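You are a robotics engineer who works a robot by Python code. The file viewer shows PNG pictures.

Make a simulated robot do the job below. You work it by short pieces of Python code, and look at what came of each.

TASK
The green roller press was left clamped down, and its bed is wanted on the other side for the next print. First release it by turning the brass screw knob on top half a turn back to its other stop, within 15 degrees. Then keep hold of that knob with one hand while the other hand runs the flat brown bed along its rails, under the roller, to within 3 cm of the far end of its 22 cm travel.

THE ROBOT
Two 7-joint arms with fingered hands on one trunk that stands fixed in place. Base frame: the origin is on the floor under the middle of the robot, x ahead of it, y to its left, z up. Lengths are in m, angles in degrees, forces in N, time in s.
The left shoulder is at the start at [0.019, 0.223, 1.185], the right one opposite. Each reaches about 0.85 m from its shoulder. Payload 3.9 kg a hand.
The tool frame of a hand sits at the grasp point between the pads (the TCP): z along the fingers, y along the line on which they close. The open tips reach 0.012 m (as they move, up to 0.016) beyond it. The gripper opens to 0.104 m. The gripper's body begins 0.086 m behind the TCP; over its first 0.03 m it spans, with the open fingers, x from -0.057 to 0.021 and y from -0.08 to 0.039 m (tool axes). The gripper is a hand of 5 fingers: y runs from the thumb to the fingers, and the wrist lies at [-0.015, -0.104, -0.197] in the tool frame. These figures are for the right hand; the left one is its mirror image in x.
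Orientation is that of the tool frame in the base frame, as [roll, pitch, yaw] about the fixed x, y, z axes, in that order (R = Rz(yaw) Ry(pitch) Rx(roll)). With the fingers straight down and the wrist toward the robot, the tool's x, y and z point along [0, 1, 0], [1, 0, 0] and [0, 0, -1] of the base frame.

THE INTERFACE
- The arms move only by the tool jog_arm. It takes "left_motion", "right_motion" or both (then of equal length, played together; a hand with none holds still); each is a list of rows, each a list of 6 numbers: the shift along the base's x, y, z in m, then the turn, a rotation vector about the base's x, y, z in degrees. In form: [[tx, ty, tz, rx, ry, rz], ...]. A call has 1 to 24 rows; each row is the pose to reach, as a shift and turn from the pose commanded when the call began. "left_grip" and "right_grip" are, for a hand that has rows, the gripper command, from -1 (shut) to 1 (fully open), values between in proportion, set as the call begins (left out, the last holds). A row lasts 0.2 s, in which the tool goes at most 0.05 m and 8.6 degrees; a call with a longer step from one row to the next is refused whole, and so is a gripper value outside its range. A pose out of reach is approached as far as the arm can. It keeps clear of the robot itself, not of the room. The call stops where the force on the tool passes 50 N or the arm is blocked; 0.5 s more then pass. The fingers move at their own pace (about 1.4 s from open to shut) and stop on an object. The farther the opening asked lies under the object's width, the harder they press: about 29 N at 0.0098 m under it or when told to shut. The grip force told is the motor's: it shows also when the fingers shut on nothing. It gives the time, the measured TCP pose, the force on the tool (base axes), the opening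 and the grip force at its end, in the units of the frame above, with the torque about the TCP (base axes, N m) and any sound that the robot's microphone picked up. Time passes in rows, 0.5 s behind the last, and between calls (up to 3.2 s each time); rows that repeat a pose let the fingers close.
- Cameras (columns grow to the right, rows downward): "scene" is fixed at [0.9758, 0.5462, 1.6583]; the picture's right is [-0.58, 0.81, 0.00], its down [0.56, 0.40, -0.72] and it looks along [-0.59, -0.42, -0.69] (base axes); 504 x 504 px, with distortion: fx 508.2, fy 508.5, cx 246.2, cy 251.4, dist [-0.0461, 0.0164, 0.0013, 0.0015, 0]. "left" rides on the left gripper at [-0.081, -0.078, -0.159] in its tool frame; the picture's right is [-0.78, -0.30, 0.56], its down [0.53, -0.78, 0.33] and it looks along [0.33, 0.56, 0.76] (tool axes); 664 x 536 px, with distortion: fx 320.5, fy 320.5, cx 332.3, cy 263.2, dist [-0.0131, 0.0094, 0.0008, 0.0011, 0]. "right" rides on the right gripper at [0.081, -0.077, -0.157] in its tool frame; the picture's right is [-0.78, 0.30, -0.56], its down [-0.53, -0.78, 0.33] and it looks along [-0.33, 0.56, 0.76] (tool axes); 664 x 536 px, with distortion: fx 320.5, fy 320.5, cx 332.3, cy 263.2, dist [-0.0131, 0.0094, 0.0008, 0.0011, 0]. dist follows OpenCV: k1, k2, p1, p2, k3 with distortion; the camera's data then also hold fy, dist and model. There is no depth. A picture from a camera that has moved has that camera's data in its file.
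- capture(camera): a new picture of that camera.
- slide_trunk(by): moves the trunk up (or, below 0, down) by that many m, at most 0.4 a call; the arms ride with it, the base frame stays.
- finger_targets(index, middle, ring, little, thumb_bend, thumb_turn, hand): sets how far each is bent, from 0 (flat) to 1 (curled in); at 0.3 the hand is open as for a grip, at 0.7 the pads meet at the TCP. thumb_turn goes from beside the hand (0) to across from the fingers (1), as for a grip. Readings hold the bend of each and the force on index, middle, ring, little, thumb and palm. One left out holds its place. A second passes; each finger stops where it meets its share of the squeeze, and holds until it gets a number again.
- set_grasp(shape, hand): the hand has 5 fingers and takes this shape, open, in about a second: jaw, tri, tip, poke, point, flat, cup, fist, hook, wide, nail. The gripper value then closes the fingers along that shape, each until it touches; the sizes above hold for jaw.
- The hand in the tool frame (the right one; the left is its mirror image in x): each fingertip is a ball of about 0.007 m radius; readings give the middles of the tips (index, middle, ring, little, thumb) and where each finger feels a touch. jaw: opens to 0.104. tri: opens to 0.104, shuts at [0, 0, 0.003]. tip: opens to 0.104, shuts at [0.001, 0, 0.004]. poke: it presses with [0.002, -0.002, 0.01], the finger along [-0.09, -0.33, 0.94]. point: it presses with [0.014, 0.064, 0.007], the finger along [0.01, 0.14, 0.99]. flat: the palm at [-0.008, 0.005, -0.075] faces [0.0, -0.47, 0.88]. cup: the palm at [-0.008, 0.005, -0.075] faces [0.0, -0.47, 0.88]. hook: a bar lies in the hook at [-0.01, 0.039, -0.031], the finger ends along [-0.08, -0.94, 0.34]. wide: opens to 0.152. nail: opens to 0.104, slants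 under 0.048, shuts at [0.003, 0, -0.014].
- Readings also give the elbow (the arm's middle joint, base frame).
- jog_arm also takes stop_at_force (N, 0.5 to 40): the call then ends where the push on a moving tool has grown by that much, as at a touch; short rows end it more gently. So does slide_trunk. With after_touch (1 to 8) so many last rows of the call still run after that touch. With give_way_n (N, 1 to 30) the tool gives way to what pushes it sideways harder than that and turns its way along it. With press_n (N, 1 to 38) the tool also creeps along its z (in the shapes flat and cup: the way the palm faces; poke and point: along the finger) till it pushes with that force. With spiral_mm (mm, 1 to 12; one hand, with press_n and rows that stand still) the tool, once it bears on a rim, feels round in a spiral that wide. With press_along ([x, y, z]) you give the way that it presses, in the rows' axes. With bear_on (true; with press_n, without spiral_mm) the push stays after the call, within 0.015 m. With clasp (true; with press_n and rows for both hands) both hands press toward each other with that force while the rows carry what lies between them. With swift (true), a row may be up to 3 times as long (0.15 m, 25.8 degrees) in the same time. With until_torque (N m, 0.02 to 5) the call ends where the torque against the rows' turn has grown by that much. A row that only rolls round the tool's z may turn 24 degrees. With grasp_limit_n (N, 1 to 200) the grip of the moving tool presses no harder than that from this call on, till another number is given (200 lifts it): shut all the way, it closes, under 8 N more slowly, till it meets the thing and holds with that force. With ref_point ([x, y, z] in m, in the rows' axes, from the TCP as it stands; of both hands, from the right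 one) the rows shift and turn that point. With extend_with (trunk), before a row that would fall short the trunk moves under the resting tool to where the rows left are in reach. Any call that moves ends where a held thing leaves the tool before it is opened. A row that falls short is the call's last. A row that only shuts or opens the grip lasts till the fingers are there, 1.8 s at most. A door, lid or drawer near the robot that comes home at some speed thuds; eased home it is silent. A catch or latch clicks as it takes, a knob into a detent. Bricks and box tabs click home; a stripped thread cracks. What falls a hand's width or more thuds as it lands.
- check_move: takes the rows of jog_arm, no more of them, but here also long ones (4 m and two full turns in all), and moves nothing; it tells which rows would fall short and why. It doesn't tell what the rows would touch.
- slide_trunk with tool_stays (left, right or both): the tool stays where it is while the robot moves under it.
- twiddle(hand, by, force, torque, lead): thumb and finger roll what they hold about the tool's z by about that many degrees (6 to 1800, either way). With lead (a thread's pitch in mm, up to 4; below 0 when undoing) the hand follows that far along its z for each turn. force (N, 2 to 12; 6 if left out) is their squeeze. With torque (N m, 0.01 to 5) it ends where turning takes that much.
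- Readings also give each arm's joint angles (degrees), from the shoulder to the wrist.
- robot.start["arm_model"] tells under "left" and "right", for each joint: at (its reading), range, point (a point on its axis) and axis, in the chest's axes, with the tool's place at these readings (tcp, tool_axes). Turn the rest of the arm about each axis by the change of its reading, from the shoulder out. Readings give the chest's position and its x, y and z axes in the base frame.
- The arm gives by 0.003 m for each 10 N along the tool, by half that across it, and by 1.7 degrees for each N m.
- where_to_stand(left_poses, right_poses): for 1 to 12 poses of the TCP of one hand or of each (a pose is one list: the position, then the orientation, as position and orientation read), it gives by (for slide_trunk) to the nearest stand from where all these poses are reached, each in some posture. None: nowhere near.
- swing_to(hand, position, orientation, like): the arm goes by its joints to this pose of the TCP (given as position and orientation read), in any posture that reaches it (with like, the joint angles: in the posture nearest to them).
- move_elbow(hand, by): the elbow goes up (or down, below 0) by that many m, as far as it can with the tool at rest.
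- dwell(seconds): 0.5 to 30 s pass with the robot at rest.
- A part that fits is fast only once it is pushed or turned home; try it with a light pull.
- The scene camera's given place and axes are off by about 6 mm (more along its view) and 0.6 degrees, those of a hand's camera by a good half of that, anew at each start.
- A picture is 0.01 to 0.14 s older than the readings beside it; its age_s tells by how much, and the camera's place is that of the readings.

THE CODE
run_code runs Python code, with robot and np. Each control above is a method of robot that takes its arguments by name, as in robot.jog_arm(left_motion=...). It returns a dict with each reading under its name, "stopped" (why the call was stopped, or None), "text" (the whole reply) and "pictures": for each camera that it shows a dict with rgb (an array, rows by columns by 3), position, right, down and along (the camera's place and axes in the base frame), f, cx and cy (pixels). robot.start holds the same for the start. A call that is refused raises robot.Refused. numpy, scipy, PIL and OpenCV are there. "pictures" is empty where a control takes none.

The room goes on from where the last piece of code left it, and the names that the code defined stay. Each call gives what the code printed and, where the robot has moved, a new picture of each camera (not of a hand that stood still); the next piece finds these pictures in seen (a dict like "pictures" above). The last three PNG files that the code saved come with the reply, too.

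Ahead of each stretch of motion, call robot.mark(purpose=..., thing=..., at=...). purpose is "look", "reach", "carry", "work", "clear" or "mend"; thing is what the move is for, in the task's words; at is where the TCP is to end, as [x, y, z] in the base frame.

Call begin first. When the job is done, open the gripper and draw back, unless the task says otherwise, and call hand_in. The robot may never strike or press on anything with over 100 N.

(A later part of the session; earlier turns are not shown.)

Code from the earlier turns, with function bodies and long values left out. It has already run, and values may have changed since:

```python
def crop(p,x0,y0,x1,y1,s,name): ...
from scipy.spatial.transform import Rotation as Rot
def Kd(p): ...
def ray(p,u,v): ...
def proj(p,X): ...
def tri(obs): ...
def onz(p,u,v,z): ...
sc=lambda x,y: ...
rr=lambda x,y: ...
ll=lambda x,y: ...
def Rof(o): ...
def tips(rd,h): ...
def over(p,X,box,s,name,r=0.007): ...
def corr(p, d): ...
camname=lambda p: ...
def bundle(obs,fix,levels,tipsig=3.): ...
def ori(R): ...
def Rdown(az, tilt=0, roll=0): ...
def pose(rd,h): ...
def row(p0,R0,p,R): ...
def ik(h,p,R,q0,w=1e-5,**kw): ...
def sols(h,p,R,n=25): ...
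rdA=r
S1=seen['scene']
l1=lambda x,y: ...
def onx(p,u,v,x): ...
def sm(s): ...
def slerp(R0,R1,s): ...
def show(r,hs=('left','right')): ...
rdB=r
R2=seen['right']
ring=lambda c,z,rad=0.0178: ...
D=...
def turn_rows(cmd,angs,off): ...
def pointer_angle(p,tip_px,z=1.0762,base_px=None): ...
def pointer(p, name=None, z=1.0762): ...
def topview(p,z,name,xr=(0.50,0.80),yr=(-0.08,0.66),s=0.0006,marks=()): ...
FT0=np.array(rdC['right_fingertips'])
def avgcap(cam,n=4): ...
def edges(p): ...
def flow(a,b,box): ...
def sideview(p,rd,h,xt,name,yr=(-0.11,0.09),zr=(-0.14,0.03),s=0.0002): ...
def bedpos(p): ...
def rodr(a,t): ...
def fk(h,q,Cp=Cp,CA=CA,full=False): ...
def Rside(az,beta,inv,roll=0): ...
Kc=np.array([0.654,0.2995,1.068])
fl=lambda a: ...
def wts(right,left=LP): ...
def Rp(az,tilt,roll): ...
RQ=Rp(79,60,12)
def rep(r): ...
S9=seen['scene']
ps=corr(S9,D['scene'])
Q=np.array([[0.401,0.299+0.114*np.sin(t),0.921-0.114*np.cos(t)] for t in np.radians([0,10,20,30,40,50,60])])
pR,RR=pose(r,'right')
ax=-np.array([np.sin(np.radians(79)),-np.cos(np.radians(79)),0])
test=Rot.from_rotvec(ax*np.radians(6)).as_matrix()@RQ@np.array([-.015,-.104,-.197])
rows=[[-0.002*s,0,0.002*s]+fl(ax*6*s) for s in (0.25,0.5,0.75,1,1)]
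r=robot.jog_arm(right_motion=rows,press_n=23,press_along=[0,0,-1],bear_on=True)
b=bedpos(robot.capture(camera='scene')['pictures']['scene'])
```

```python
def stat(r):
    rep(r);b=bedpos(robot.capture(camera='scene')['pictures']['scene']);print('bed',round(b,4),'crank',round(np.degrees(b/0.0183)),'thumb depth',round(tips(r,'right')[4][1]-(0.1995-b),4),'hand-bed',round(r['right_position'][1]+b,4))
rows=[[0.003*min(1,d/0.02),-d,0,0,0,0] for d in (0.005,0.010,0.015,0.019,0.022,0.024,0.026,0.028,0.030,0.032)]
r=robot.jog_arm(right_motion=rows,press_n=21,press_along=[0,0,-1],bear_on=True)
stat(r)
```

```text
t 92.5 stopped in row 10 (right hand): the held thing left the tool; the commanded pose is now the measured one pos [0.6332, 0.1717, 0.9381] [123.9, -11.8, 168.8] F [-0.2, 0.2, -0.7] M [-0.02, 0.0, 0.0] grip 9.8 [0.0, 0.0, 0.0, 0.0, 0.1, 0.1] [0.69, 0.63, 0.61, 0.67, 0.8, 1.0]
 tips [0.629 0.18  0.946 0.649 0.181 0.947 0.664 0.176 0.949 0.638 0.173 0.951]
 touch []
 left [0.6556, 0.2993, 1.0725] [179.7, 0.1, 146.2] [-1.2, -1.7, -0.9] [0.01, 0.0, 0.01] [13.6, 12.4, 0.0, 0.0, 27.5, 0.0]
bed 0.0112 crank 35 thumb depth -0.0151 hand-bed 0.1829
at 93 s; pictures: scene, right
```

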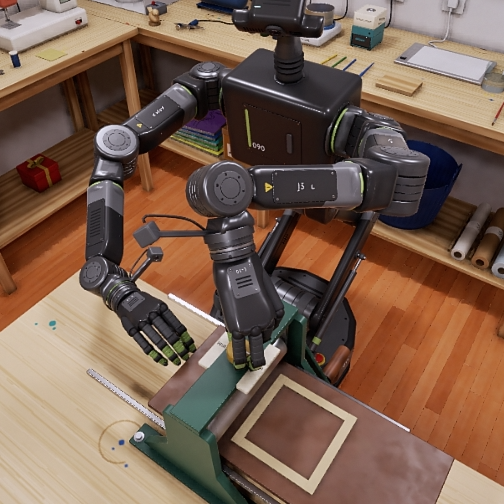

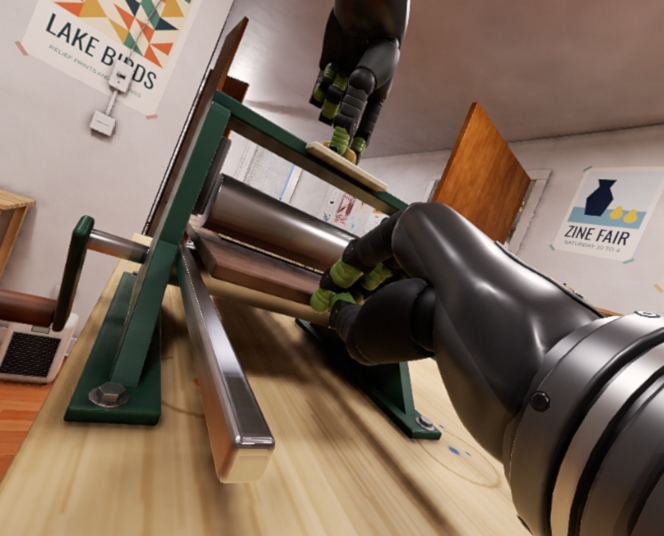

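```python
Cp=np.array(r['chest position']);CA=np.array(r['chest axes']).T;print(Cp,r['right_joint angles'],r['left_joint angles'],r['right_elbow'])
pR,RR=pose(r,'right');pL,RL=pose(r,'left')
for inv,azs in [(False,(70,78)),(True,(15,22))]:
    for beta in (22,30,38):
        for az in azs:
            R=Rside(az,beta,inv);p=Kc-R@np.array([0,0.0,0.003])
            Rpre=R;pre=p-R[:,2]*0.05+[0,0,0.02]
            way=[(np.array([0.63,0.13,1.0]),slerp(RR,R,.3)),(np.array([0.62,0.16,1.1]),slerp(RR,R,.7)),(pre,R),(p,R)]
            q=np.array(r['right_joint angles']);pp_,Q_=pR,RR
            for pw,Qw in way:
                for s in (.33,.66,1): q,e=ik('right',pp_+(pw-pp_)*s,slerp(Q_,Qw,s),q,Cp=Cp,CA=CA)
                pp_,Q_=pw,Qw
            print(inv,beta,az,np.round(q),round(e,4),fk('right',q,Cp,CA,True)[2][3],'|',robot.check_move(right_motion=[fl(row(pR,RR,a,b)) for a,b in way])['text'].split('\n')[0][:230])
```

```text
[0.014 0.001 1.079] [94.9, 4.1, -111.3, 47.4, -140.8, -41.5, -109.9] [121.6, 28.3, -96.7, 59.9, 67.7, -100.4, 80.2] [0.378, -0.231, 1.0472]
False 22 70 [  89.  -20.  -59.   53. -163.   50.  -61.] 0.0 [ 0.353 -0.097  1.034] | every row is in reach
False 22 78 [ 128.  -22. -137.   54.   43.  -11. -171.] 0.0065 [ 0.319 -0.09   1.21 ] | every row is in reach
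False 30 70 [  96.  -21.  -64.   47. -152.   54.  -66.] 0.0 [ 0.352 -0.089  1.071] | every row is in reach
False 30 78 [ 101.  -17.  -75.   46. -133.   43.  -71.] 0.0 [ 0.359 -0.109  1.095] | every row is in reach
False 38 70 [ 111.  -22.  -90.   40. -121.   49.  -65.] 0.0038 [ 0.342 -0.084  1.141] | right hand would fall short: row 4 (row 4: the arm would meet the robot's body; short by 0.005 m and 0.0 degrees; another posture of the arm reaches the last pose; with extend_with the robot looks for a place from which the rows a
False 38 78 [ 107.  -21.  -81.   37. -119.   46.  -81.] 0.0 [ 0.346 -0.086  1.125] | every row is in reach
True 22 15 [ 127.  -22. -131.   49. -163.   -3. -127.] 0.0083 [ 0.319 -0.088  1.209] | right hand would fall short: row 3, 4 (row 3: the arm would meet the robot's body; short by 0.017 m and 4.0 degrees; another posture of the arm reaches the last pose; with extend_with the robot looks for a place from which the row
True 22 22 [ 124.  -22. -130.   43. -163.  -12. -133.] 0.0 [ 0.326 -0.089  1.195] | right hand would fall short: row 4 (row 4: the arm would meet the robot's body; short by 0.019 m and 0.0 degrees; another posture of the arm reaches the last pose; with extend_with the robot looks for a place from which the rows a
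True 30 15 [ 129.  -22. -134.   47. -163.  -11. -120.] 0.02 [ 0.317 -0.089  1.214] | right hand would fall short: row 3, 4 (row 3: the arm would meet the robot's body; short by 0.035 m and 7.0 degrees; another posture of the arm reaches the last pose; with extend_with the robot looks for a place from which the row
True 30 22 [ 126.  -22. -133.   41. -163.  -20. -125.] 0.013 [ 0.323 -0.088  1.201] | right hand would fall short: row 3, 4 (row 3: the arm would meet the robot's body; short by 0.014 m and 3.0 degrees; another posture of the arm reaches the last pose; with extend_with the robot looks for a place from which the row
True 38 15 [ 129.  -22. -136.   44. -163.  -19. -113.] 0.0319 [ 0.316 -0.089  1.216] | right hand would fall short: row 3, 4 (row 3: the arm would meet the other arm; short by 0.076 m and 14.0 degrees; no clear posture reaches the last pose from here; it does with the tool turned by [8.0, -29.0, 0.0] degrees about t
True 38 22 [ 126.  -22. -134.   39. -163.  -26. -118.] 0.0272 [ 0.322 -0.089  1.203] | right hand would fall short: row 3, 4 (row 3: the arm would meet the other arm; short by 0.07 m and 13.0 degrees; no clear posture reaches the last pose from here; it does with the tool turned by [11.0, -28.0, 0.0] degrees about t
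at 93 s; pictures: scene, right
```

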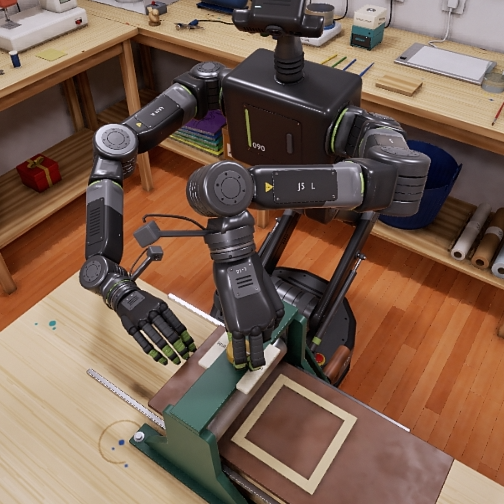

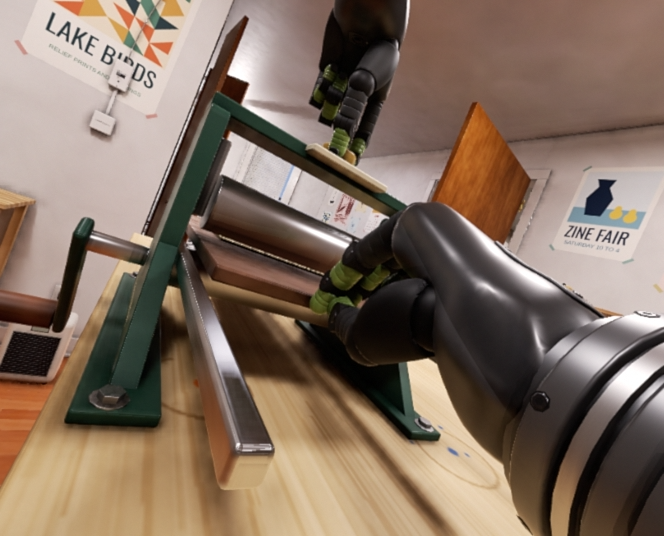

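```python
def Rpush(pitch,lean,yaw=0):
    f=np.array([np.cos(np.radians(pitch)),0,-np.sin(np.radians(pitch))]);n=np.array([0,-1.,0])
    y=0.882*f-0.471*n;z=0.471*f+0.882*n
    y/=np.linalg.norm(y);z/=np.linalg.norm(z)
    R=np.stack([np.cross(y,z),y,z],1)
    return Rot.from_euler('z',yaw,degrees=True).as_matrix()@Rot.from_euler('x',lean,degrees=True).as_matrix()@R
FTL=FT0*[-1,1,1]
fT=np.array([0,0.882,0.471]);nT=np.array([0,-0.471,0.882])
cont=FTL[1]-0.022*fT+0.007*nT
Kl=np.array(r['left_position'])
for pitch,lean,yaw,cx in [(42,8,-2,0.648),(45,8,-2,0.645),(40,6,-2,0.65)]:
    R=Rpush(pitch,lean,yaw);c=np.array([cx,0.602,0.943])-R@cont
    print(pitch,lean,'tcp',c,'rot',np.degrees(Rot.from_matrix(R@RL.T).as_rotvec()))
    print(c+FTL@R.T);print('wrist',c+R@[.015,-.104,-.197],'cam',c+R@[-.081,-.077,-.157],'ulnar',[c+R@(np.array([0.062,0,0])+s*fT-0.07*nT) for s in (0.02,0,-0.03)])
    way=[(Kl+[0,0,.06],RL),(np.array([0.63,0.42,1.12]),slerp(RL,R,.35)),(c+[0,0.0,0.08],slerp(RL,R,.85)),(c+[0,0.015,0],R)]+[(c+[0,-d,0],R) for d in (.06,.12,.18,.25)]
    print(robot.check_move(left_motion=[fl(row(pL,RL,a,b)) for a,b in way])['text'].split('\n')[0][:300])
    q=np.array(r['left_joint angles']);pp_,Q_=pL,RL
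    for pw,Qw in way:
        for s in (.33,.66,1): q,e=ik('left',pp_+(pw-pp_)*s,slerp(Q_,Qw,s),q,Cp=Cp,CA=CA)
        pp_,Q_=pw,Qw;print('   ',np.round(q),round(e,4),fk('left',q,Cp,CA,True)[2][[3,5]].ravel())
```

```text
42 8 tcp [0.608 0.536 0.984] rot [-60.16  -22.736  -0.289]
[[0.671 0.602 0.952]
 [0.665 0.61  0.929]
 [0.644 0.611 0.919]
 [0.61  0.611 0.919]
 [0.658 0.6   1.004]]
wrist [0.464 0.649 1.112] cam [0.559 0.618 1.151] ulnar [array([0.584, 0.615, 0.934]), array([0.569, 0.613, 0.948]), array([0.547, 0.611, 0.968])]
every row is in reach
    [ 126.   24.  -96.   50.   68. -103.   73.] 0.0 [0.326 0.334 1.218 0.584 0.22  1.329]
    [124.  48. -87.  58.  77. -92.  70.] 0.0 [0.265 0.45  1.179 0.531 0.415 1.32 ]
    [110.  63. -75.  44. 103. -79.  52.] 0.0 [0.215 0.505 1.114 0.472 0.627 1.217]
    [ 94.  66. -71.  41. 118. -71.  43.] 0.0 [0.205 0.513 1.071 0.464 0.664 1.113]
    [ 92.  72. -73.  65. 115. -60.  59.] 0.0 [0.171 0.528 1.068 0.464 0.589 1.113]
    [ 92.  74. -75.  78. 109. -55.  72.] 0.0 [0.164 0.531 1.069 0.464 0.529 1.113]
    [ 93.  73. -77.  88. 101. -51.  85.] 0.0 [0.17  0.528 1.069 0.464 0.469 1.113]
    [ 95.  69. -79.  97.  90. -49. 101.] 0.0 [0.189 0.52  1.07  0.464 0.399 1.113]
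45 8 tcp [0.607 0.536 0.985] rot [-59.863 -20.26    1.619]
[[0.669 0.603 0.95 ]
 [0.661 0.611 0.929]
 [0.639 0.611 0.92 ]
 [0.605 0.611 0.921]
 [0.659 0.6   1.003]]
wrist [0.47  0.648 1.122] cam [0.567 0.617 1.156] ulnar [array([0.58 , 0.614, 0.938]), array([0.566, 0.613, 0.952]), array([0.545, 0.611, 0.973])]
every row is in reach
    [ 126.   24.  -96.   50.   68. -103.   73.] 0.0 [0.326 0.334 1.218 0.584 0.22  1.329]
    [124.  47. -88.  57.  77. -93.  69.] 0.0 [0.268 0.446 1.181 0.534 0.414 1.322]
    [111.  61. -76.  41. 101. -82.  52.] 0.0 [0.223 0.499 1.119 0.478 0.625 1.225]
    [ 96.  64. -72.  38. 115. -74.  45.] 0.0 [0.213 0.509 1.076 0.47  0.663 1.122]
    [ 93.  71. -73.  64. 112. -64.  62.] 0.0 [0.178 0.525 1.07  0.47  0.588 1.122]
    [ 93.  72. -75.  77. 107. -59.  74.] 0.0 [0.171 0.528 1.071 0.47  0.528 1.122]
    [ 94.  71. -77.  87. 101. -55.  87.] 0.0 [0.177 0.526 1.071 0.47  0.468 1.122]
    [ 96.  68. -78.  95.  91. -53. 102.] 0.0 [0.196 0.517 1.072 0.47  0.398 1.122]
40 6 tcp [0.608 0.538 0.985] rot [-62.309 -24.423  -1.106]
[[0.673 0.603 0.952]
 [0.667 0.61  0.93 ]
 [0.646 0.611 0.919]
 [0.613 0.61  0.918]
 [0.658 0.602 1.004]]
wrist [0.461 0.656 1.104] cam [0.554 0.625 1.148] ulnar [array([0.586, 0.615, 0.932]), array([0.571, 0.614, 0.945]), array([0.548, 0.613, 0.964])]
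every row is in reach
    [ 126.   24.  -96.   50.   68. -103.   73.] 0.0 [0.326 0.334 1.218 0.584 0.22  1.329]
    [124.  48. -87.  58.  78. -92.  70.] 0.0 [0.263 0.452 1.177 0.528 0.418 1.319]
    [109.  63. -74.  43. 105. -78.  51.] 0.0 [0.213 0.506 1.11  0.469 0.634 1.211]
    [ 93.  66. -70.  39. 121. -71.  41.] 0.0 [0.205 0.513 1.067 0.461 0.671 1.104]
    [ 90.  73. -72.  65. 118. -59.  57.] 0.0 [0.168 0.529 1.064 0.461 0.596 1.104]
    [ 90.  74. -74.  78. 112. -52.  69.] 0.0 [0.16  0.532 1.065 0.461 0.536 1.104]
    [ 91.  74. -76.  88. 104. -48.  83.] 0.0 [0.165 0.53  1.066 0.461 0.476 1.104]
    [ 93.  70. -78.  97.  92. -46.  99.] 0.0 [0.184 0.523 1.067 0.461 0.406 1.104]
at 93 s; pictures: scene
```

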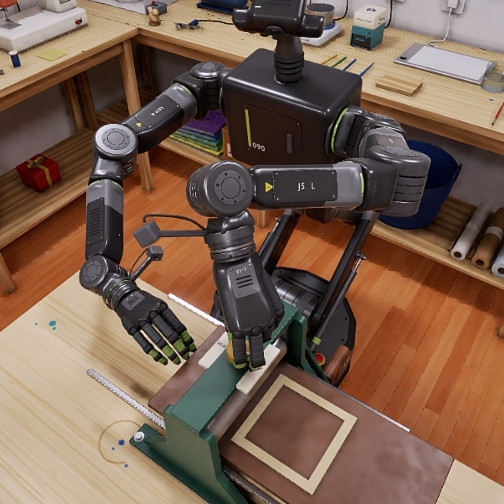

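```python
from scipy.interpolate import PchipInterpolator
def path(keys,n,ease=True):
    # keys: list of (t, pos, R), t from 0 to 1 -> n poses, eased
    ts=np.array([k[0] for k in keys]);R0=keys[0][2]
    V=np.array([list(k[1])+list(Rot.from_matrix(k[2]@R0.T).as_rotvec()) for k in keys])
    f=PchipInterpolator(ts,V);out=[]
    for i in range(1,n+1):
        s=i/n
        if ease: s=0.5*s+0.5*sm(s)
        v=f(s);out.append((v[:3],Rot.from_rotvec(v[3:]).as_matrix()@R0))
    return out
def steps(p0,R0,W):
    W=[(p0,R0)]+W
    return round(max(np.linalg.norm(b[0]-a[0]) for a,b in zip(W,W[1:])),3),round(max(np.degrees(Rot.from_matrix(b[1]@a[1].T).magnitude()) for a,b in zip(W,W[1:])),1)
RPU=Rpush(42,8,-2);cPU=np.array([0.660,0.602,0.932])-RPU@cont
RK=Rside(78,35,False);pK=np.array([0.654,0.2995,1.069])-RK@np.array([0,0,0.003])
pL,RL=pose(r,'left');pR,RR=pose(r,'right')
midL=(np.array([0.63,0.45,1.125]),slerp(RL,RPU,0.5));midR=(np.array([0.625,0.165,1.095]),slerp(RR,RK,0.72))
WL=[(pL,RL)]*2+path([(0,pL,RL),(0.28,pL+[0,0.003,0.04],RL),(0.6,pL+[-0.008,0.06,0.06],slerp(RL,RPU,0.18)),(1,)+midL],9)
WR=path([(0,pR,RR),(0.2,pR+[0,-0.02,0.015],slerp(RR,RK,0.06)),(0.6,np.array([0.627,0.145,1.03]),slerp(RR,RK,0.4)),(1,)+midR],11)
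print(steps(pL,RL,WL),steps(pR,RR,WR))
for p,Q in WR: print(p,'wrist',p+Q@[-.015,-.104,-.197],'cam',p+Q@[.081,-.077,-.157],'little',p+Q@[-.057,0.02,-.07])
lm=[fl(row(pL,RL,*w)) for w in WL];rm=[fl(row(pR,RR,*w)) for w in WR]
chk=robot.check_move(left_motion=lm,right_motion=rm)['text'];print(chk[:300])
```

```text
(np.float64(0.032), np.float64(6.5)) (np.float64(0.025), np.float64(8.9))
[0.633 0.164 0.941] wrist [ 0.608 -0.057  0.961] cam [0.526 0.01  0.982] little [0.69  0.105 0.983]
[0.633 0.156 0.947] wrist [ 0.603 -0.065  0.967] cam [0.523 0.003 0.99 ] little [0.69  0.095 0.987]
[0.633 0.151 0.956] wrist [ 0.597 -0.068  0.977] cam [0.52  0.002 1.004] little [0.689 0.088 0.994]
[0.632 0.148 0.974] wrist [ 0.583 -0.069  0.996] cam [0.514 0.006 1.029] little [0.687 0.081 1.006]
[0.63  0.146 0.997] wrist [ 0.564 -0.066  1.023] cam [0.506 0.015 1.065] little [0.681 0.074 1.023]
[0.627 0.145 1.022] wrist [ 0.545 -0.06   1.054] cam [0.501 0.025 1.103] little [0.675 0.068 1.04 ]
[0.626 0.146 1.042] wrist [ 0.531 -0.052  1.081] cam [0.499 0.035 1.135] little [0.669 0.065 1.055]
[0.626 0.149 1.059] wrist [ 0.52  -0.042  1.106] cam [0.5   0.047 1.163] little [0.663 0.065 1.068]
[0.625 0.155 1.074] wrist [ 0.512 -0.03   1.128] cam [0.502 0.059 1.188] little [0.657 0.068 1.079]
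[0.625 0.16  1.086] wrist [ 0.505 -0.018  1.147] cam [0.504 0.071 1.207] little [0.653 0.072 1.089]
[0.625 0.165 1.095] wrist [ 0.502 -0.009  1.16 ] cam [0.507 0.079 1.221] little [0.649 0.076 1.095]
every row is in reach
left fingertips at the last pose, as now bent (base frame): [[0.649, 0.459, 1.118], [0.635, 0.468, 1.11], [0.595, 0.492, 1.17], [0.583, 0.498, 1.169], [0.617, 0.433, 1.128]]
right fingertips at the last pose, as now bent (base frame): [[0.63, 0.172, 1.101], [0.64, 0.162, 1.089]
at 93 s; pictures: scene
```

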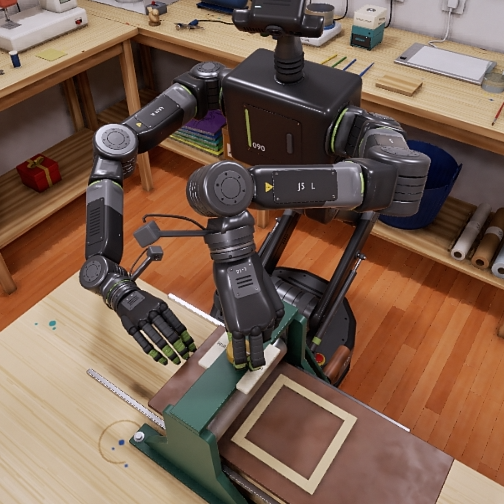

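```python
WL=[(pL,RL)]*3+path([(0,pL,RL),(0.28,pL+[0,0.003,0.04],RL),(0.6,pL+[-0.008,0.06,0.06],slerp(RL,RPU,0.18)),(1,)+midL],10)
WR=path([(0,pR,RR),(0.2,pR+[0,-0.02,0.015],slerp(RR,RK,0.06)),(0.6,np.array([0.627,0.145,1.03]),slerp(RR,RK,0.4)),(1,)+midR],13)
lm=[fl(row(pL,RL,*w)) for w in WL];rm=[fl(row(pR,RR,*w)) for w in WR]
robot.mark(purpose="mend",thing="brass screw knob",at=fl(pK))
r=robot.jog_arm(left_motion=lm,right_motion=rm,left_grip=0.2,right_grip=0.2)
print(r['stopped'],r['left_wrist_force'],r['right_wrist_force'])
if r['stopped'] is None:
    r=robot.set_grasp(shape='flat',hand='left')
    r=robot.set_grasp(shape='tip',hand='right')
show(r);print(r['right_bend'],r['left_bend'],r['right_elbow'],r['left_elbow'])
```

```text
None [0.0, -0.6, -0.4] [-0.1, 0.0, 0.1]
t 98.0 stopped None
  left position [0.6311, 0.4514, 1.1214]
  left orientation [-160.5, 25.9, 150.6]
  left wrist_force [-0.4, 0.1, -0.8]
  left moment [0.02, -0.01, -0.03]
  left width 0.0962
  left gripper_force 0.1
  left finger forces [0.0, 0.1, 0.1, 0.0, 0.0, 0.0]
  left fingertips [[-0.012, 0.0959, -0.0241], [0.0103, 0.1067, -0.0195], [0.0316, 0.0979, -0.0239], [0.0543, 0.0763, -0.0377], [-0.0411, 0.0561, -0.0472]]
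  left joint angles [122.1, 50.4, -81.9, 52.4, 81.4, -89.6, 65.5]
  right position [0.6237, 0.1655, 1.0967]
  right orientation [151.5, -50.9, 115.0]
  right wrist_force [0.1, -0.4, -0.1]
  right moment [-0.01, 0.02, -0.02]
  right width 0.0989
  right gripper_force 0.0
  right finger forces [0.0, 0.0, 0.0, 0.0, 0.0, 0.0]
  right fingertips [[0.0001, 0.0587, 0.0027], [-0.0092, -0.0039, -0.0453], [-0.0251, -0.007, -0.0531], [-0.0358, -0.0104, -0.0558], [-0.0002, -0.0598, 0.0016]]
  right joint angles [98.9, 12.7, -74.3, 81.9, -131.2, 39.3, -87.1]
[0.3, 0.92, 0.94, 0.93, 0.34, 0.98] [0.0, 0.0, 0.0, 0.0, 0.7, 0.0] [0.3762, -0.2747, 1.0821] [0.253, 0.4635, 1.1679]
at 98 s; pictures: scene, right, left
```

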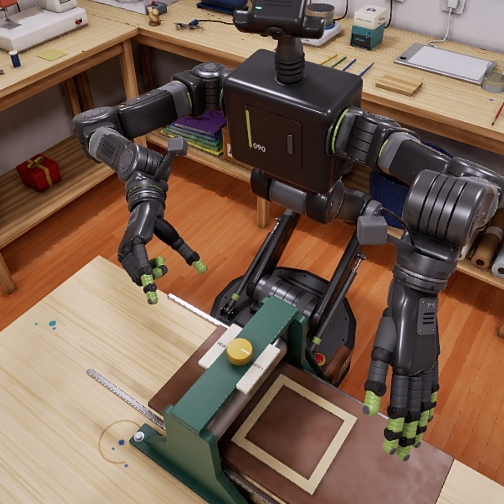

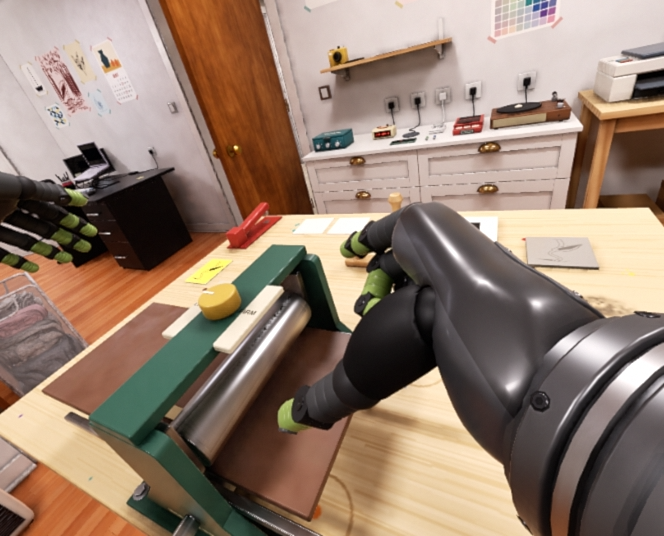

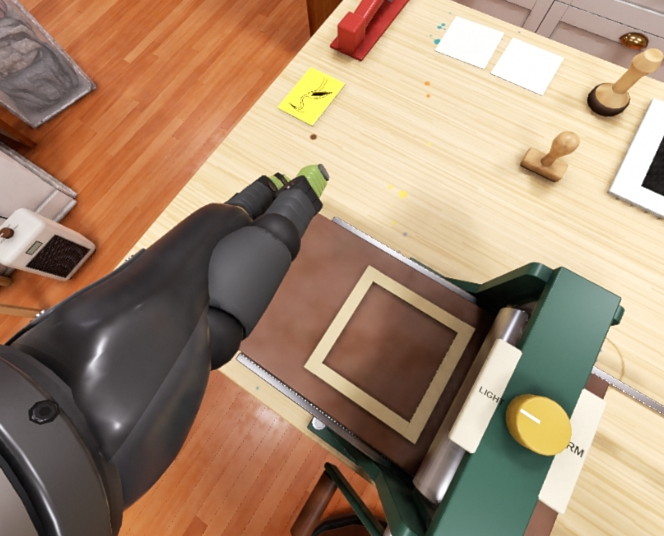

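```python
print('pointer',pointer(corr(seen['left'],D['left'])))
def on_toolx(p,u,v,rd,h,xt):
    pos,R=pose(rd,h);o,d=ray(p,u,v);o=R.T@(o-pos);d=R.T@d
    return o+d*(xt-o[0])/d[0]
pr2=corr(R2,D['right'])
print('ring joint centre',on_toolx(pr2,340+1035/7,50/7,rdB,'left',0.022),'low edge',on_toolx(pr2,340+1030/7,113/7,rdB,'left',0.027))
ps1=corr(S1,D['scene'])
print('ring PIP',on_toolx(ps1,190+450/7,230+410/7,rdA,'left',0.033),'little PIP',on_toolx(ps1,190+553/7,230+417/7,rdA,'left',0.048))
sideview(corr(seen['scene'],D['scene']),r,'right',-0.005,'a.png',yr=(-0.09,0.09),zr=(-0.12,0.03),s=0.0002)
for beta in (35,38,40):
  for az in (78,83):
    R=Rside(az,beta,False);p=np.array([0.654,0.2995,1.0705])-R@np.array([0,0,0.003])
    print(beta,az,[ (p+R@np.array(v)) for v in ([-0.011,0.02,-0.02],[-0.027,0.015,-0.028],[-0.04,0.008,-0.04],[-0.025,-0.007,-0.053])])
    pR,RR=pose(r,'right')
    print('   ',robot.check_move(right_motion=[fl(row(pR,RR,p-R[:,2]*0.04+[0,0,.01],R)),fl(row(pR,RR,p,R))])['text'].split('\n')[0][:150])
```

```text
pointer 90.2025977895633
ring joint centre [ 0.022  0.025 -0.033] low edge [ 0.027  0.031 -0.029]
ring PIP [ 0.033  0.024 -0.033] little PIP [ 0.048  0.012 -0.043]
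35 78 [array([0.668, 0.271, 1.075]), array([0.66 , 0.256, 1.066]), array([0.65 , 0.241, 1.062]), array([0.635, 0.242, 1.082])]
    every row is in reach
35 83 [array([0.671, 0.272, 1.075]), array([0.664, 0.257, 1.066]), array([0.655, 0.241, 1.062]), array([0.64 , 0.241, 1.082])]
    every row is in reach
38 78 [array([0.668, 0.271, 1.076]), array([0.66 , 0.256, 1.068]), array([0.65 , 0.241, 1.065]), array([0.635, 0.243, 1.085])]
    every row is in reach
38 83 [array([0.671, 0.272, 1.076]), array([0.664, 0.257, 1.068]), array([0.655, 0.24 , 1.065]), array([0.64 , 0.241, 1.085])]
    every row is in reach
40 78 [array([0.668, 0.271, 1.077]), array([0.66 , 0.256, 1.07 ]), array([0.65 , 0.24 , 1.067]), array([0.635, 0.243, 1.087])]
    every row is in reach
40 83 [array([0.671, 0.273, 1.077]), array([0.664, 0.257, 1.07 ]), array([0.655, 0.24 , 1.067]), array([0.64 , 0.242, 1.087])]
    every row is in reach
at 98 s; pictures: scene, a.png
```

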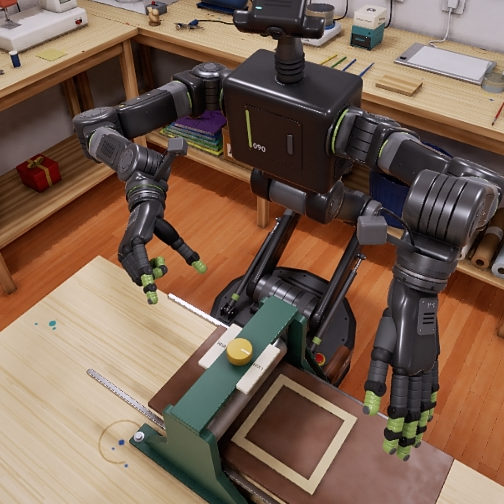

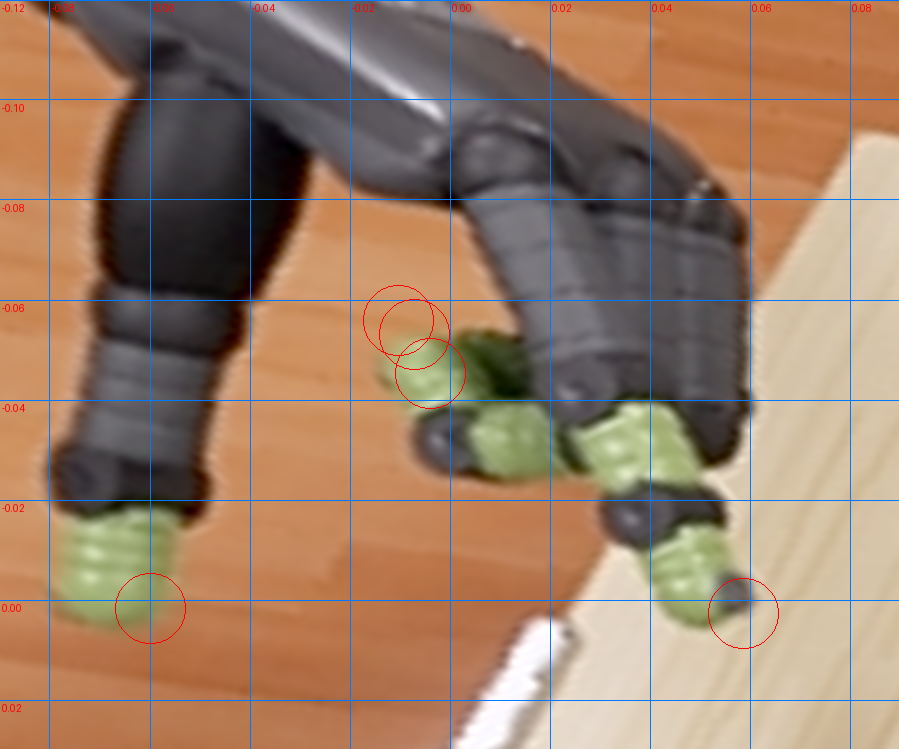

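```python
RK=Rside(82,39,False);tipK=np.array([0.654,0.2995,1.0695]);pK=tipK-RK@np.array([0,0,0.003])
preK=pK-RK[:,2]*0.035+[0,0,0.004]
pL,RL=pose(r,'left');pR,RR=pose(r,'right');FTL=np.array(r['left_fingertips'])
endL=cPU+[0,0.012,0]
WL=path([(0,pL,RL),(0.35,np.array([0.626,0.52,1.09]),slerp(RL,RPU,0.55)),(0.65,cPU+[0,0.02,0.06],slerp(RL,RPU,0.93)),(1,endL,RPU)],10)
WR=path([(0,pR,RR),(0.55,np.array([0.64,0.23,1.112]),slerp(RR,RK,0.8)),(1,preK,RK)],10)
print(steps(pL,RL,WL),steps(pR,RR,WR))
for p,Q in WL: print((p+FTL@Q.T)[:4,1:].ravel())
for p,Q in WR: print('R',p,[p+Q@np.array(v) for v in ([0,.04,.003],[0,-.04,.003],[-.04,.012,-.043])])
lm=[fl(row(pL,RL,*w)) for w in WL];rm=[fl(row(pR,RR,*w)) for w in WR]
chk=robot.check_move(left_motion=lm,right_motion=rm)['text'];print(chk[:200])
ok=all(((p+FTL@Q.T)[:,1]>0.612)[(p+FTL@Q.T)[:,2]<0.96].all() for p,Q in WL);print(ok)
if ok and chk.startswith('every'):
    robot.mark(purpose="reach",thing="brass screw knob",at=fl(pK))
    r=robot.jog_arm(left_motion=lm,right_motion=rm,right_grip=0.25)
    show(r);print(tips(r,'left'));print(tips(r,'right'))
```

```text
(np.float64(0.03), np.float64(6.2)) (np.float64(0.014), np.float64(3.7))
[0.544 1.112 0.559 1.094 0.564 1.09  0.565 1.098]
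[0.562 1.101 0.576 1.082 0.58  1.077 0.582 1.084]
[0.581 1.086 0.593 1.065 0.597 1.059 0.599 1.065]
[0.599 1.067 0.608 1.045 0.612 1.038 0.614 1.042]
[0.616 1.038 0.623 1.015 0.626 1.007 0.629 1.01 ]
[0.626 1.009 0.632 0.985 0.634 0.977 0.637 0.978]
[0.626 0.987 0.631 0.963 0.633 0.954 0.636 0.955]
[0.624 0.968 0.629 0.944 0.631 0.935 0.634 0.935]
[0.621 0.953 0.626 0.929 0.627 0.919 0.631 0.92 ]
[0.617 0.942 0.622 0.918 0.624 0.909 0.627 0.909]
R [0.626 0.174 1.1  ] [array([0.665, 0.177, 1.109]), array([0.588, 0.176, 1.088]), array([0.64 , 0.116, 1.096])]
R [0.629 0.185 1.104] [array([0.668, 0.187, 1.111]), array([0.59 , 0.188, 1.094]), array([0.641, 0.127, 1.1  ])]
R [0.632 0.198 1.108] [array([0.672, 0.199, 1.113]), array([0.593, 0.202, 1.1  ]), array([0.642, 0.139, 1.104])]
R [0.635 0.211 1.111] [array([0.675, 0.211, 1.113]), array([0.596, 0.217, 1.104]), array([0.644, 0.152, 1.106])]
R [0.639 0.225 1.112] [array([0.679, 0.223, 1.113]), array([0.599, 0.231, 1.107]), array([0.645, 0.165, 1.108])]
R [0.642 0.237 1.112] [array([0.682, 0.235, 1.112]), array([0.602, 0.244, 1.108]), array([0.647, 0.178, 1.107])]
R [0.645 0.248 1.109] [array([0.685, 0.246, 1.108]), array([0.605, 0.256, 1.106]), array([0.649, 0.189, 1.105])]
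R [0.647 0.258 1.105] [array([0.687, 0.255, 1.104]), array([0.608, 0.266, 1.103]), array([0.651, 0.198, 1.101])]
R [0.649 0.265 1.101] [array([0.689, 0.262, 1.099]), array([0.609, 0.273, 1.099]), array([0.652, 0.206, 1.097])]
R [0.65  0.27  1.097] [array([0.69 , 0.267, 1.096]), array([0.611, 0.278, 1.096]), array([0.654, 0.211, 1.093])]
every row is in reach
left fingertips at the last pose, as now bent (base frame): [[0.683, 0.617, 0.944], [0.676, 0.621, 0.92], [0.655, 0.623, 0.911], [0.621, 0.626, 0.911], [0.668, 0.612, 0.996]]
rig
True
t 100.6 stopped None
  left position [0.6179, 0.5496, 0.9743]
  left orientation [-130.0, 47.1, 169.2]
  left wrist_force [-0.7, -0.1, -0.7]
  left moment [0.04, 0.02, 0.04]
  left width 0.0962
  left gripper_force 0.2
  left finger forces [0.0, 0.0, 0.1, 0.0, 0.0, 0.1]
  left fingertips [[-0.012, 0.0959, -0.0241], [0.0103, 0.1067, -0.0195], [0.0316, 0.0979, -0.0239], [0.0543, 0.0763, -0.0377], [-0.0411, 0.0561, -0.0472]]
  left joint angles [93.7, 63.4, -69.2, 38.2, 115.8, -71.1, 42.8]
  right position [0.6506, 0.2688, 1.0972]
  right orientation [179.7, -50.5, 82.6]
  right wrist_force [0.7, 0.7, -0.2]
  right moment [0.02, -0.02, 0.02]
  right width 0.062
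  right gripper_force 0.0
  right finger forces [0.1, 0.0, 0.1, 0.1, 0.0, 0.0]
  right fingertips [[-0.0001, 0.0388, 0.0031], [-0.0089, -0.0033, -0.0471], [-0.0254, -0.0071, -0.0549], [-0.036, -0.0079, -0.0603], [0.0004, -0.0405, 0.0029]]
  right joint angles [111.6, -14.0, -82.8, 43.8, -109.0, 47.0, -87.3]
 > left joints allow a turn about the tool's z of: [50.0, -20.0]
 > right joints allow a turn about the tool's z of: [10.0, -40.0]
[[0.683 0.619 0.944]
 [0.676 0.623 0.92 ]
 [0.655 0.625 0.911]
 [0.621 0.628 0.911]
 [0.668 0.614 0.996]]
[[0.689 0.266 1.095]
 [0.642 0.228 1.12 ]
 [0.636 0.212 1.112]
 [0.634 0.201 1.108]
 [0.611 0.277 1.096]]
at 101 s; pictures: scene, right, left
```

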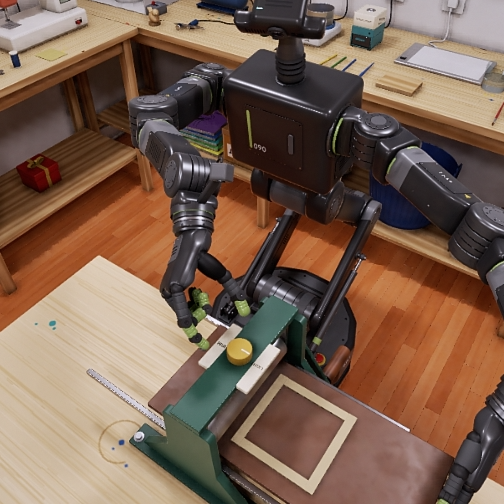

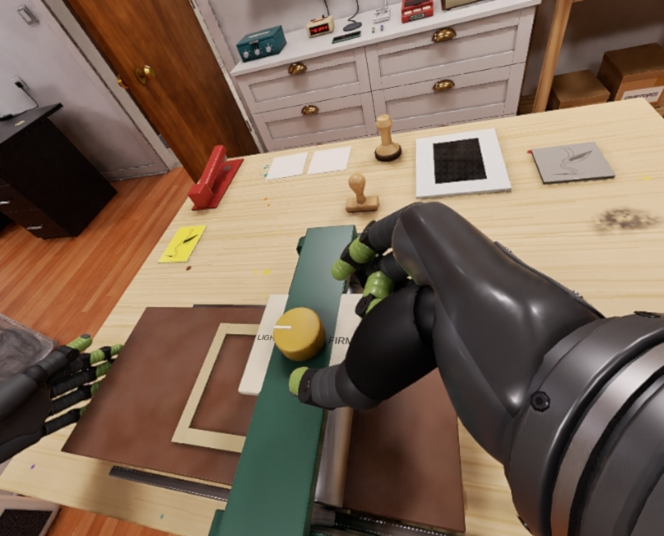

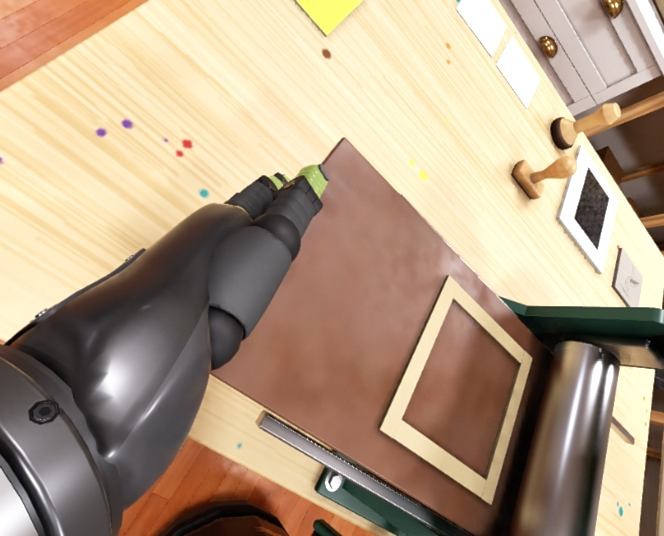

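```python
R10=seen['right'];pr=corr(R10,D['right']);Kk=np.array([0.654,0.2995,1.076])
over(pr,np.vstack([ring(Kk,1.076),Kk,ring(Kk,1.059)[::2],tips(r,'right')[[0,4]]]),(240,240,380,410),6,'a.png',r=0.0002)
over(corr(seen['scene'],D['scene']),np.vstack([ring(Kk,1.076),tips(r,'right')[[0,4]]]),(170,280,290,390),8,'b.png',r=0.0002)
print(pointer(pr,'c.png'))
```

```text
90.79762987391669
at 101 s; pictures: a.png, b.png, c.png
```

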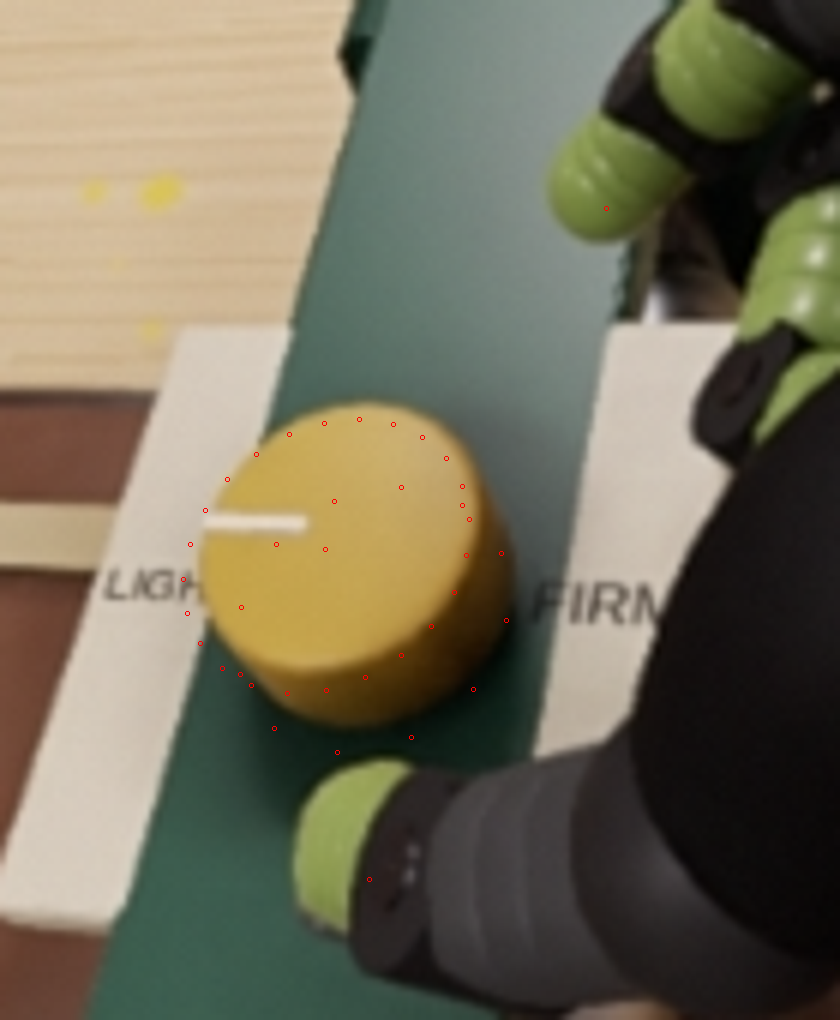

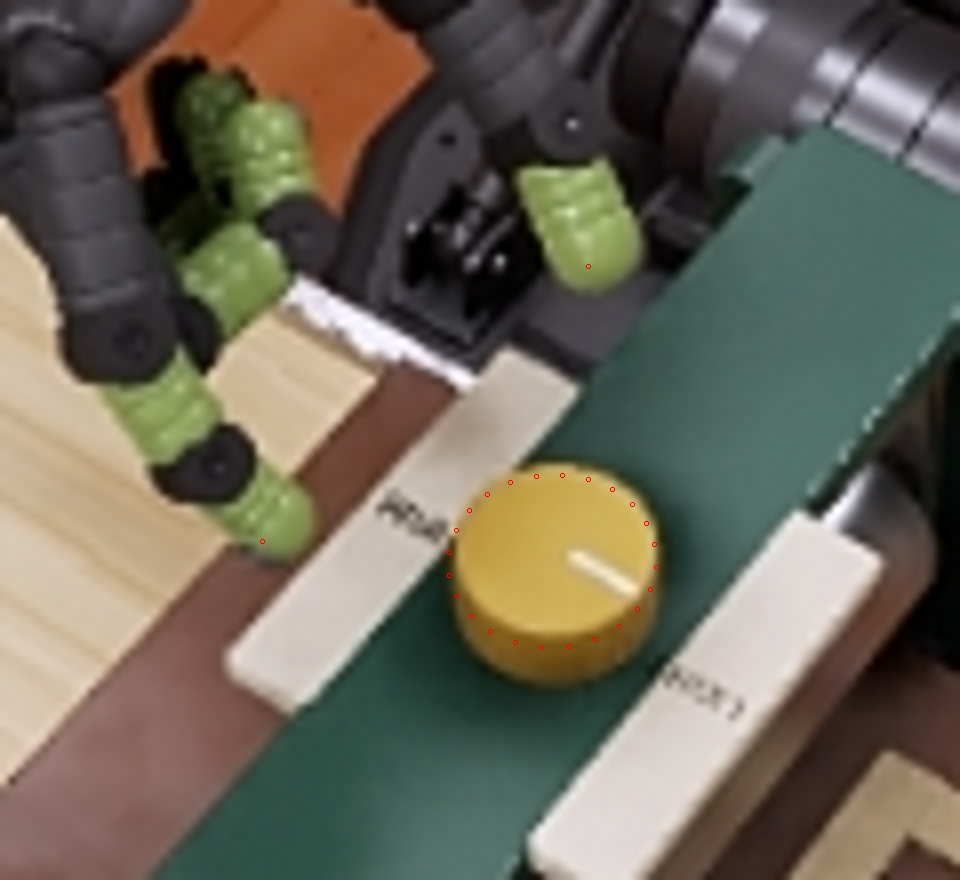

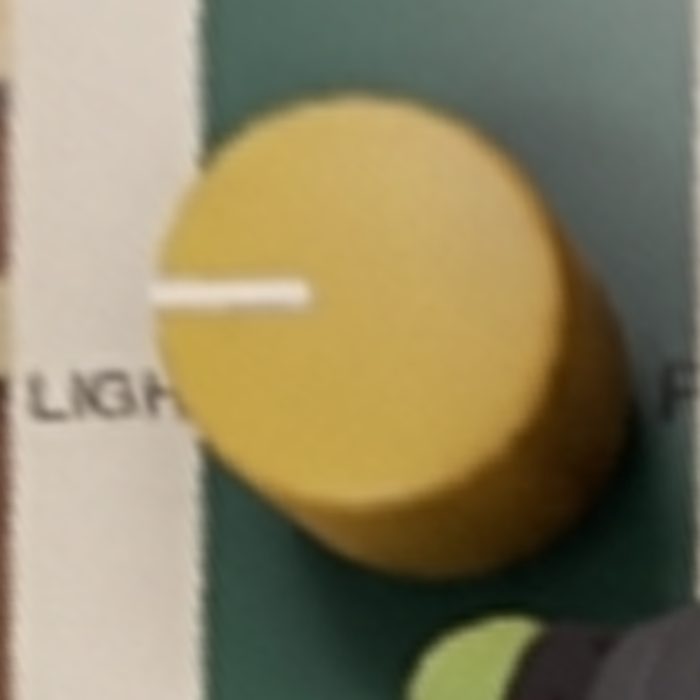

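```python
pR,RR=pose(r,'right')
pK=np.array([0.655,0.2992,1.0695])-RK@np.array([0,0,0.003])
d=pK-pR;rv=np.degrees(Rot.from_matrix(RK@RR.T).as_rotvec())
rows=[fl(d*[s1,s1,s])+fl(rv*s1) for s,s1 in ((0.25,0.35),(0.55,0.7),(0.85,0.95),(1,1))]
robot.mark(purpose="reach",thing="brass screw knob",at=fl(pK))
r=robot.jog_arm(right_motion=rows,stop_at_force=4)
print(r['stopped'],r['right_position'],pK,r['right_wrist_force'],r['right_finger forces']);print(tips(r,'right'))
if r['stopped'] is None:
    e=pK-np.array(r['right_position']);e=np.clip(e,-0.002,0.002)*0.7
    r=robot.jog_arm(right_motion=[fl(e)+[0,0,0]]*7,right_grip=-1,grasp_limit_n=16)
show(r,['right']);print(r.get('right_touch'));print(tips(r,'right'))
```

```text
None [0.654, 0.2974, 1.0712] [0.655 0.297 1.071] [0.3, 0.2, 0.1] [0.0, 0.0, 0.1, 0.0, 0.0, 0.0]
[[0.693 0.294 1.069]
 [0.645 0.256 1.094]
 [0.638 0.24  1.086]
 [0.636 0.23  1.081]
 [0.614 0.306 1.07 ]]
t 106.8 stopped None
  right position [0.6548, 0.2973, 1.0716]
  right orientation [179.6, -51.1, 82.1]
  right wrist_force [1.7, 0.8, 2.3]
  right moment [0.0, -0.05, -0.03]
  right width 0.0293
  right gripper_force 15.8
  right finger forces [15.5, 0.1, 0.1, 0.0, 13.4, 0.1]
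  right fingertips [[-0.0002, 0.0211, 0.0034], [-0.0075, -0.0032, -0.0586], [-0.0252, -0.0053, -0.0651], [-0.0368, -0.0059, -0.0696], [0.0, -0.0232, 0.0029]]
  right joint angles [109.4, -20.1, -83.9, 35.6, -109.7, 43.7, -88.2]
 > right joints allow a turn about the tool's z of: [0.0, -30.0]
[[-0.0001, 0.0174, 0.004], None, None, None, [0.0001, -0.0174, 0.0026]]
[[0.676 0.297 1.069]
 [0.644 0.248 1.103]
 [0.64  0.232 1.093]
 [0.638 0.222 1.087]
 [0.632 0.303 1.07 ]]
at 107 s; pictures: scene, right
```

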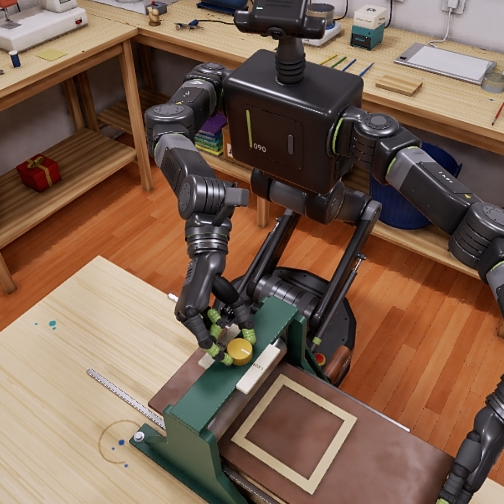

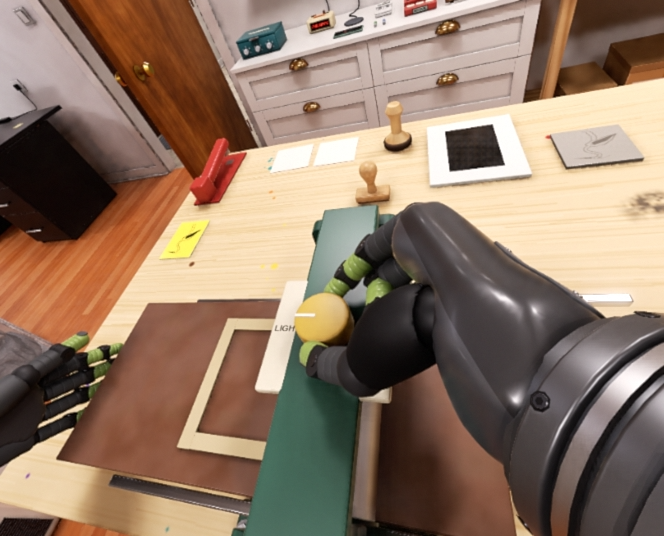

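```python
def repL(r):
    pL,RL=pose(r,'left')
    print('t',r['t'],r['stopped'],'pos',r['left_position'],r['left_orientation'],'F',r['left_wrist_force'],'M',r['left_moment'],r['left_finger forces'])
    print(' tips',tips(r,'left')[:4].ravel());print(' touch',[None if t is None else np.round(pL+RL@np.array(t),4).tolist() for t in r.get('left_touch',[])])
    print(' wrist',pL+RL@[.015,-.104,-.197],'elbow',r['left_elbow'],'ulnar',[pL+RL@(np.array([0.062,0,0])+s*fT-0.07*nT) for s in (0.02,0,-0.02)])
    print(' right',r['right_position'],r['right_wrist_force'],r['right_moment'],r['right_finger forces'],r.get('right_touch'))
    for l in r['text'].split('\n'):
        if 'heard' in l: print(l)
robot.mark(purpose="work",thing="flat brown bed",at=fl(cPU+[0,-0.205,0]))
tot=0.055
rows=[[0,-d,0,0,0,0] for d in (0.004,0.010,0.016,0.022,0.028,0.034,0.040,0.045,0.050,0.055)]
r=robot.jog_arm(left_motion=rows)
repL(r);print('bed',bedpos(robot.capture(camera='scene')['pictures']['scene']))
```

```text
t 109.2 None pos [0.618, 0.5203, 0.9723] [-132.4, 47.3, 169.4] F [11.6, 40.7, -5.2] M [0.78, -0.17, 0.15] [17.4, 7.8, 5.1, 10.0, 0.0, 0.1]
 tips [0.681 0.602 0.945 0.674 0.601 0.92  0.652 0.599 0.911 0.619 0.601 0.91 ]
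 touch [[0.6795, 0.5984, 0.9458], [0.6557, 0.5981, 0.9389], [0.6154, 0.5975, 0.9461], [0.5869, 0.5988, 0.944], None]
 wrist [0.47  0.625 1.103] elbow [0.1799, 0.5269, 1.0588] ulnar [array([0.592, 0.599, 0.925]), array([0.577, 0.597, 0.938]), array([0.562, 0.595, 0.952])]
 right [0.6558, 0.2982, 1.0717] [-2.0, -5.8, 2.5] [0.01, 0.01, -0.02] [15.4, 0.0, 0.1, 0.0, 15.9, 0.0] [[-0.0003, 0.0163, 0.004], None, None, None, [-0.001, -0.0194, 0.0035]]
bed 0.02230595362243143
at 109 s; pictures: scene, left
```

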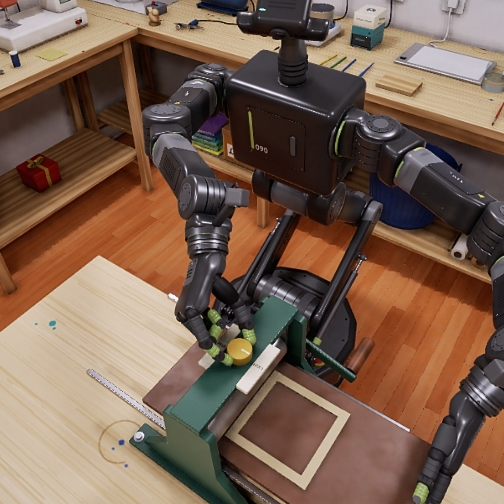

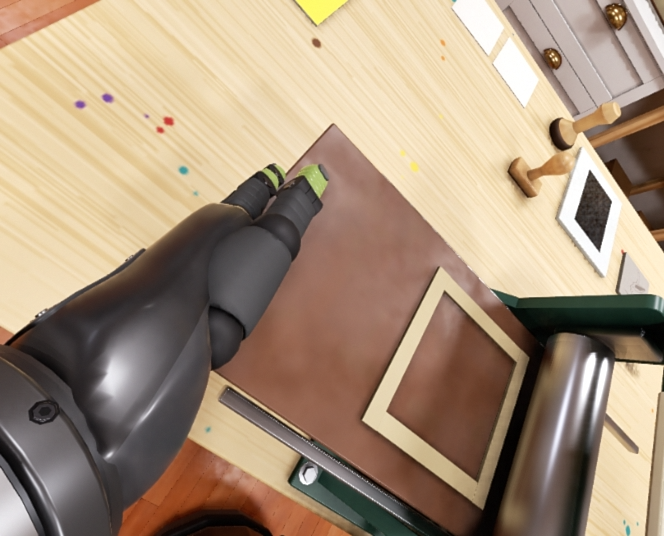

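```python
ds=np.cumsum([0.003,0.004,0.004,0.004,0.005,0.005,0.005]+[0.006]*4+[0.007]*5+[0.005,0.003])
rows=[[0.005*min(1,(i+1)/3),-float(d),-0.001*min(1,(i+1)/3),0,0,0] for i,d in enumerate(ds)]
tot+=ds[-1]
r=robot.jog_arm(left_motion=rows)
repL(r);S10=robot.capture(camera='scene')['pictures']['scene'];print('tot',tot,'bed',bedpos(S10))
topview(corr(S10,D['scene']),0.948,'a.png',marks=(0.2,0.613,-0.02,0.393))
```

```text
t 113.9 None pos [0.6213, 0.4223, 0.9717] [-132.1, 46.9, 171.7] F [-3.3, 32.0, -1.1] M [0.85, 0.18, 1.51] [23.6, 3.1, 0.3, 5.2, 0.1, 0.0]
 tips [0.681 0.505 0.943 0.674 0.504 0.919 0.652 0.502 0.91  0.618 0.501 0.91 ]
 touch [[0.6816, 0.4999, 0.9432], [0.653, 0.5005, 0.9392], [0.6136, 0.4995, 0.947], [0.5857, 0.4992, 0.9454], None]
 wrist [0.471 0.521 1.104] elbow [0.1684, 0.5275, 1.0649] ulnar [array([0.592, 0.5  , 0.925]), array([0.577, 0.497, 0.938]), array([0.562, 0.495, 0.951])]
 right [0.6554, 0.2983, 1.072] [0.5, -4.7, 2.2] [-0.03, 0.01, -0.06] [15.6, 0.0, 0.1, 0.0, 15.1, 0.0] [[0.0003, 0.0169, 0.0043], None, None, None, [-0.0006, -0.0179, 0.0032]]
tot 0.15200000000000002 bed 0.1199569825730315
at 114 s; pictures: scene, left, a.png
```

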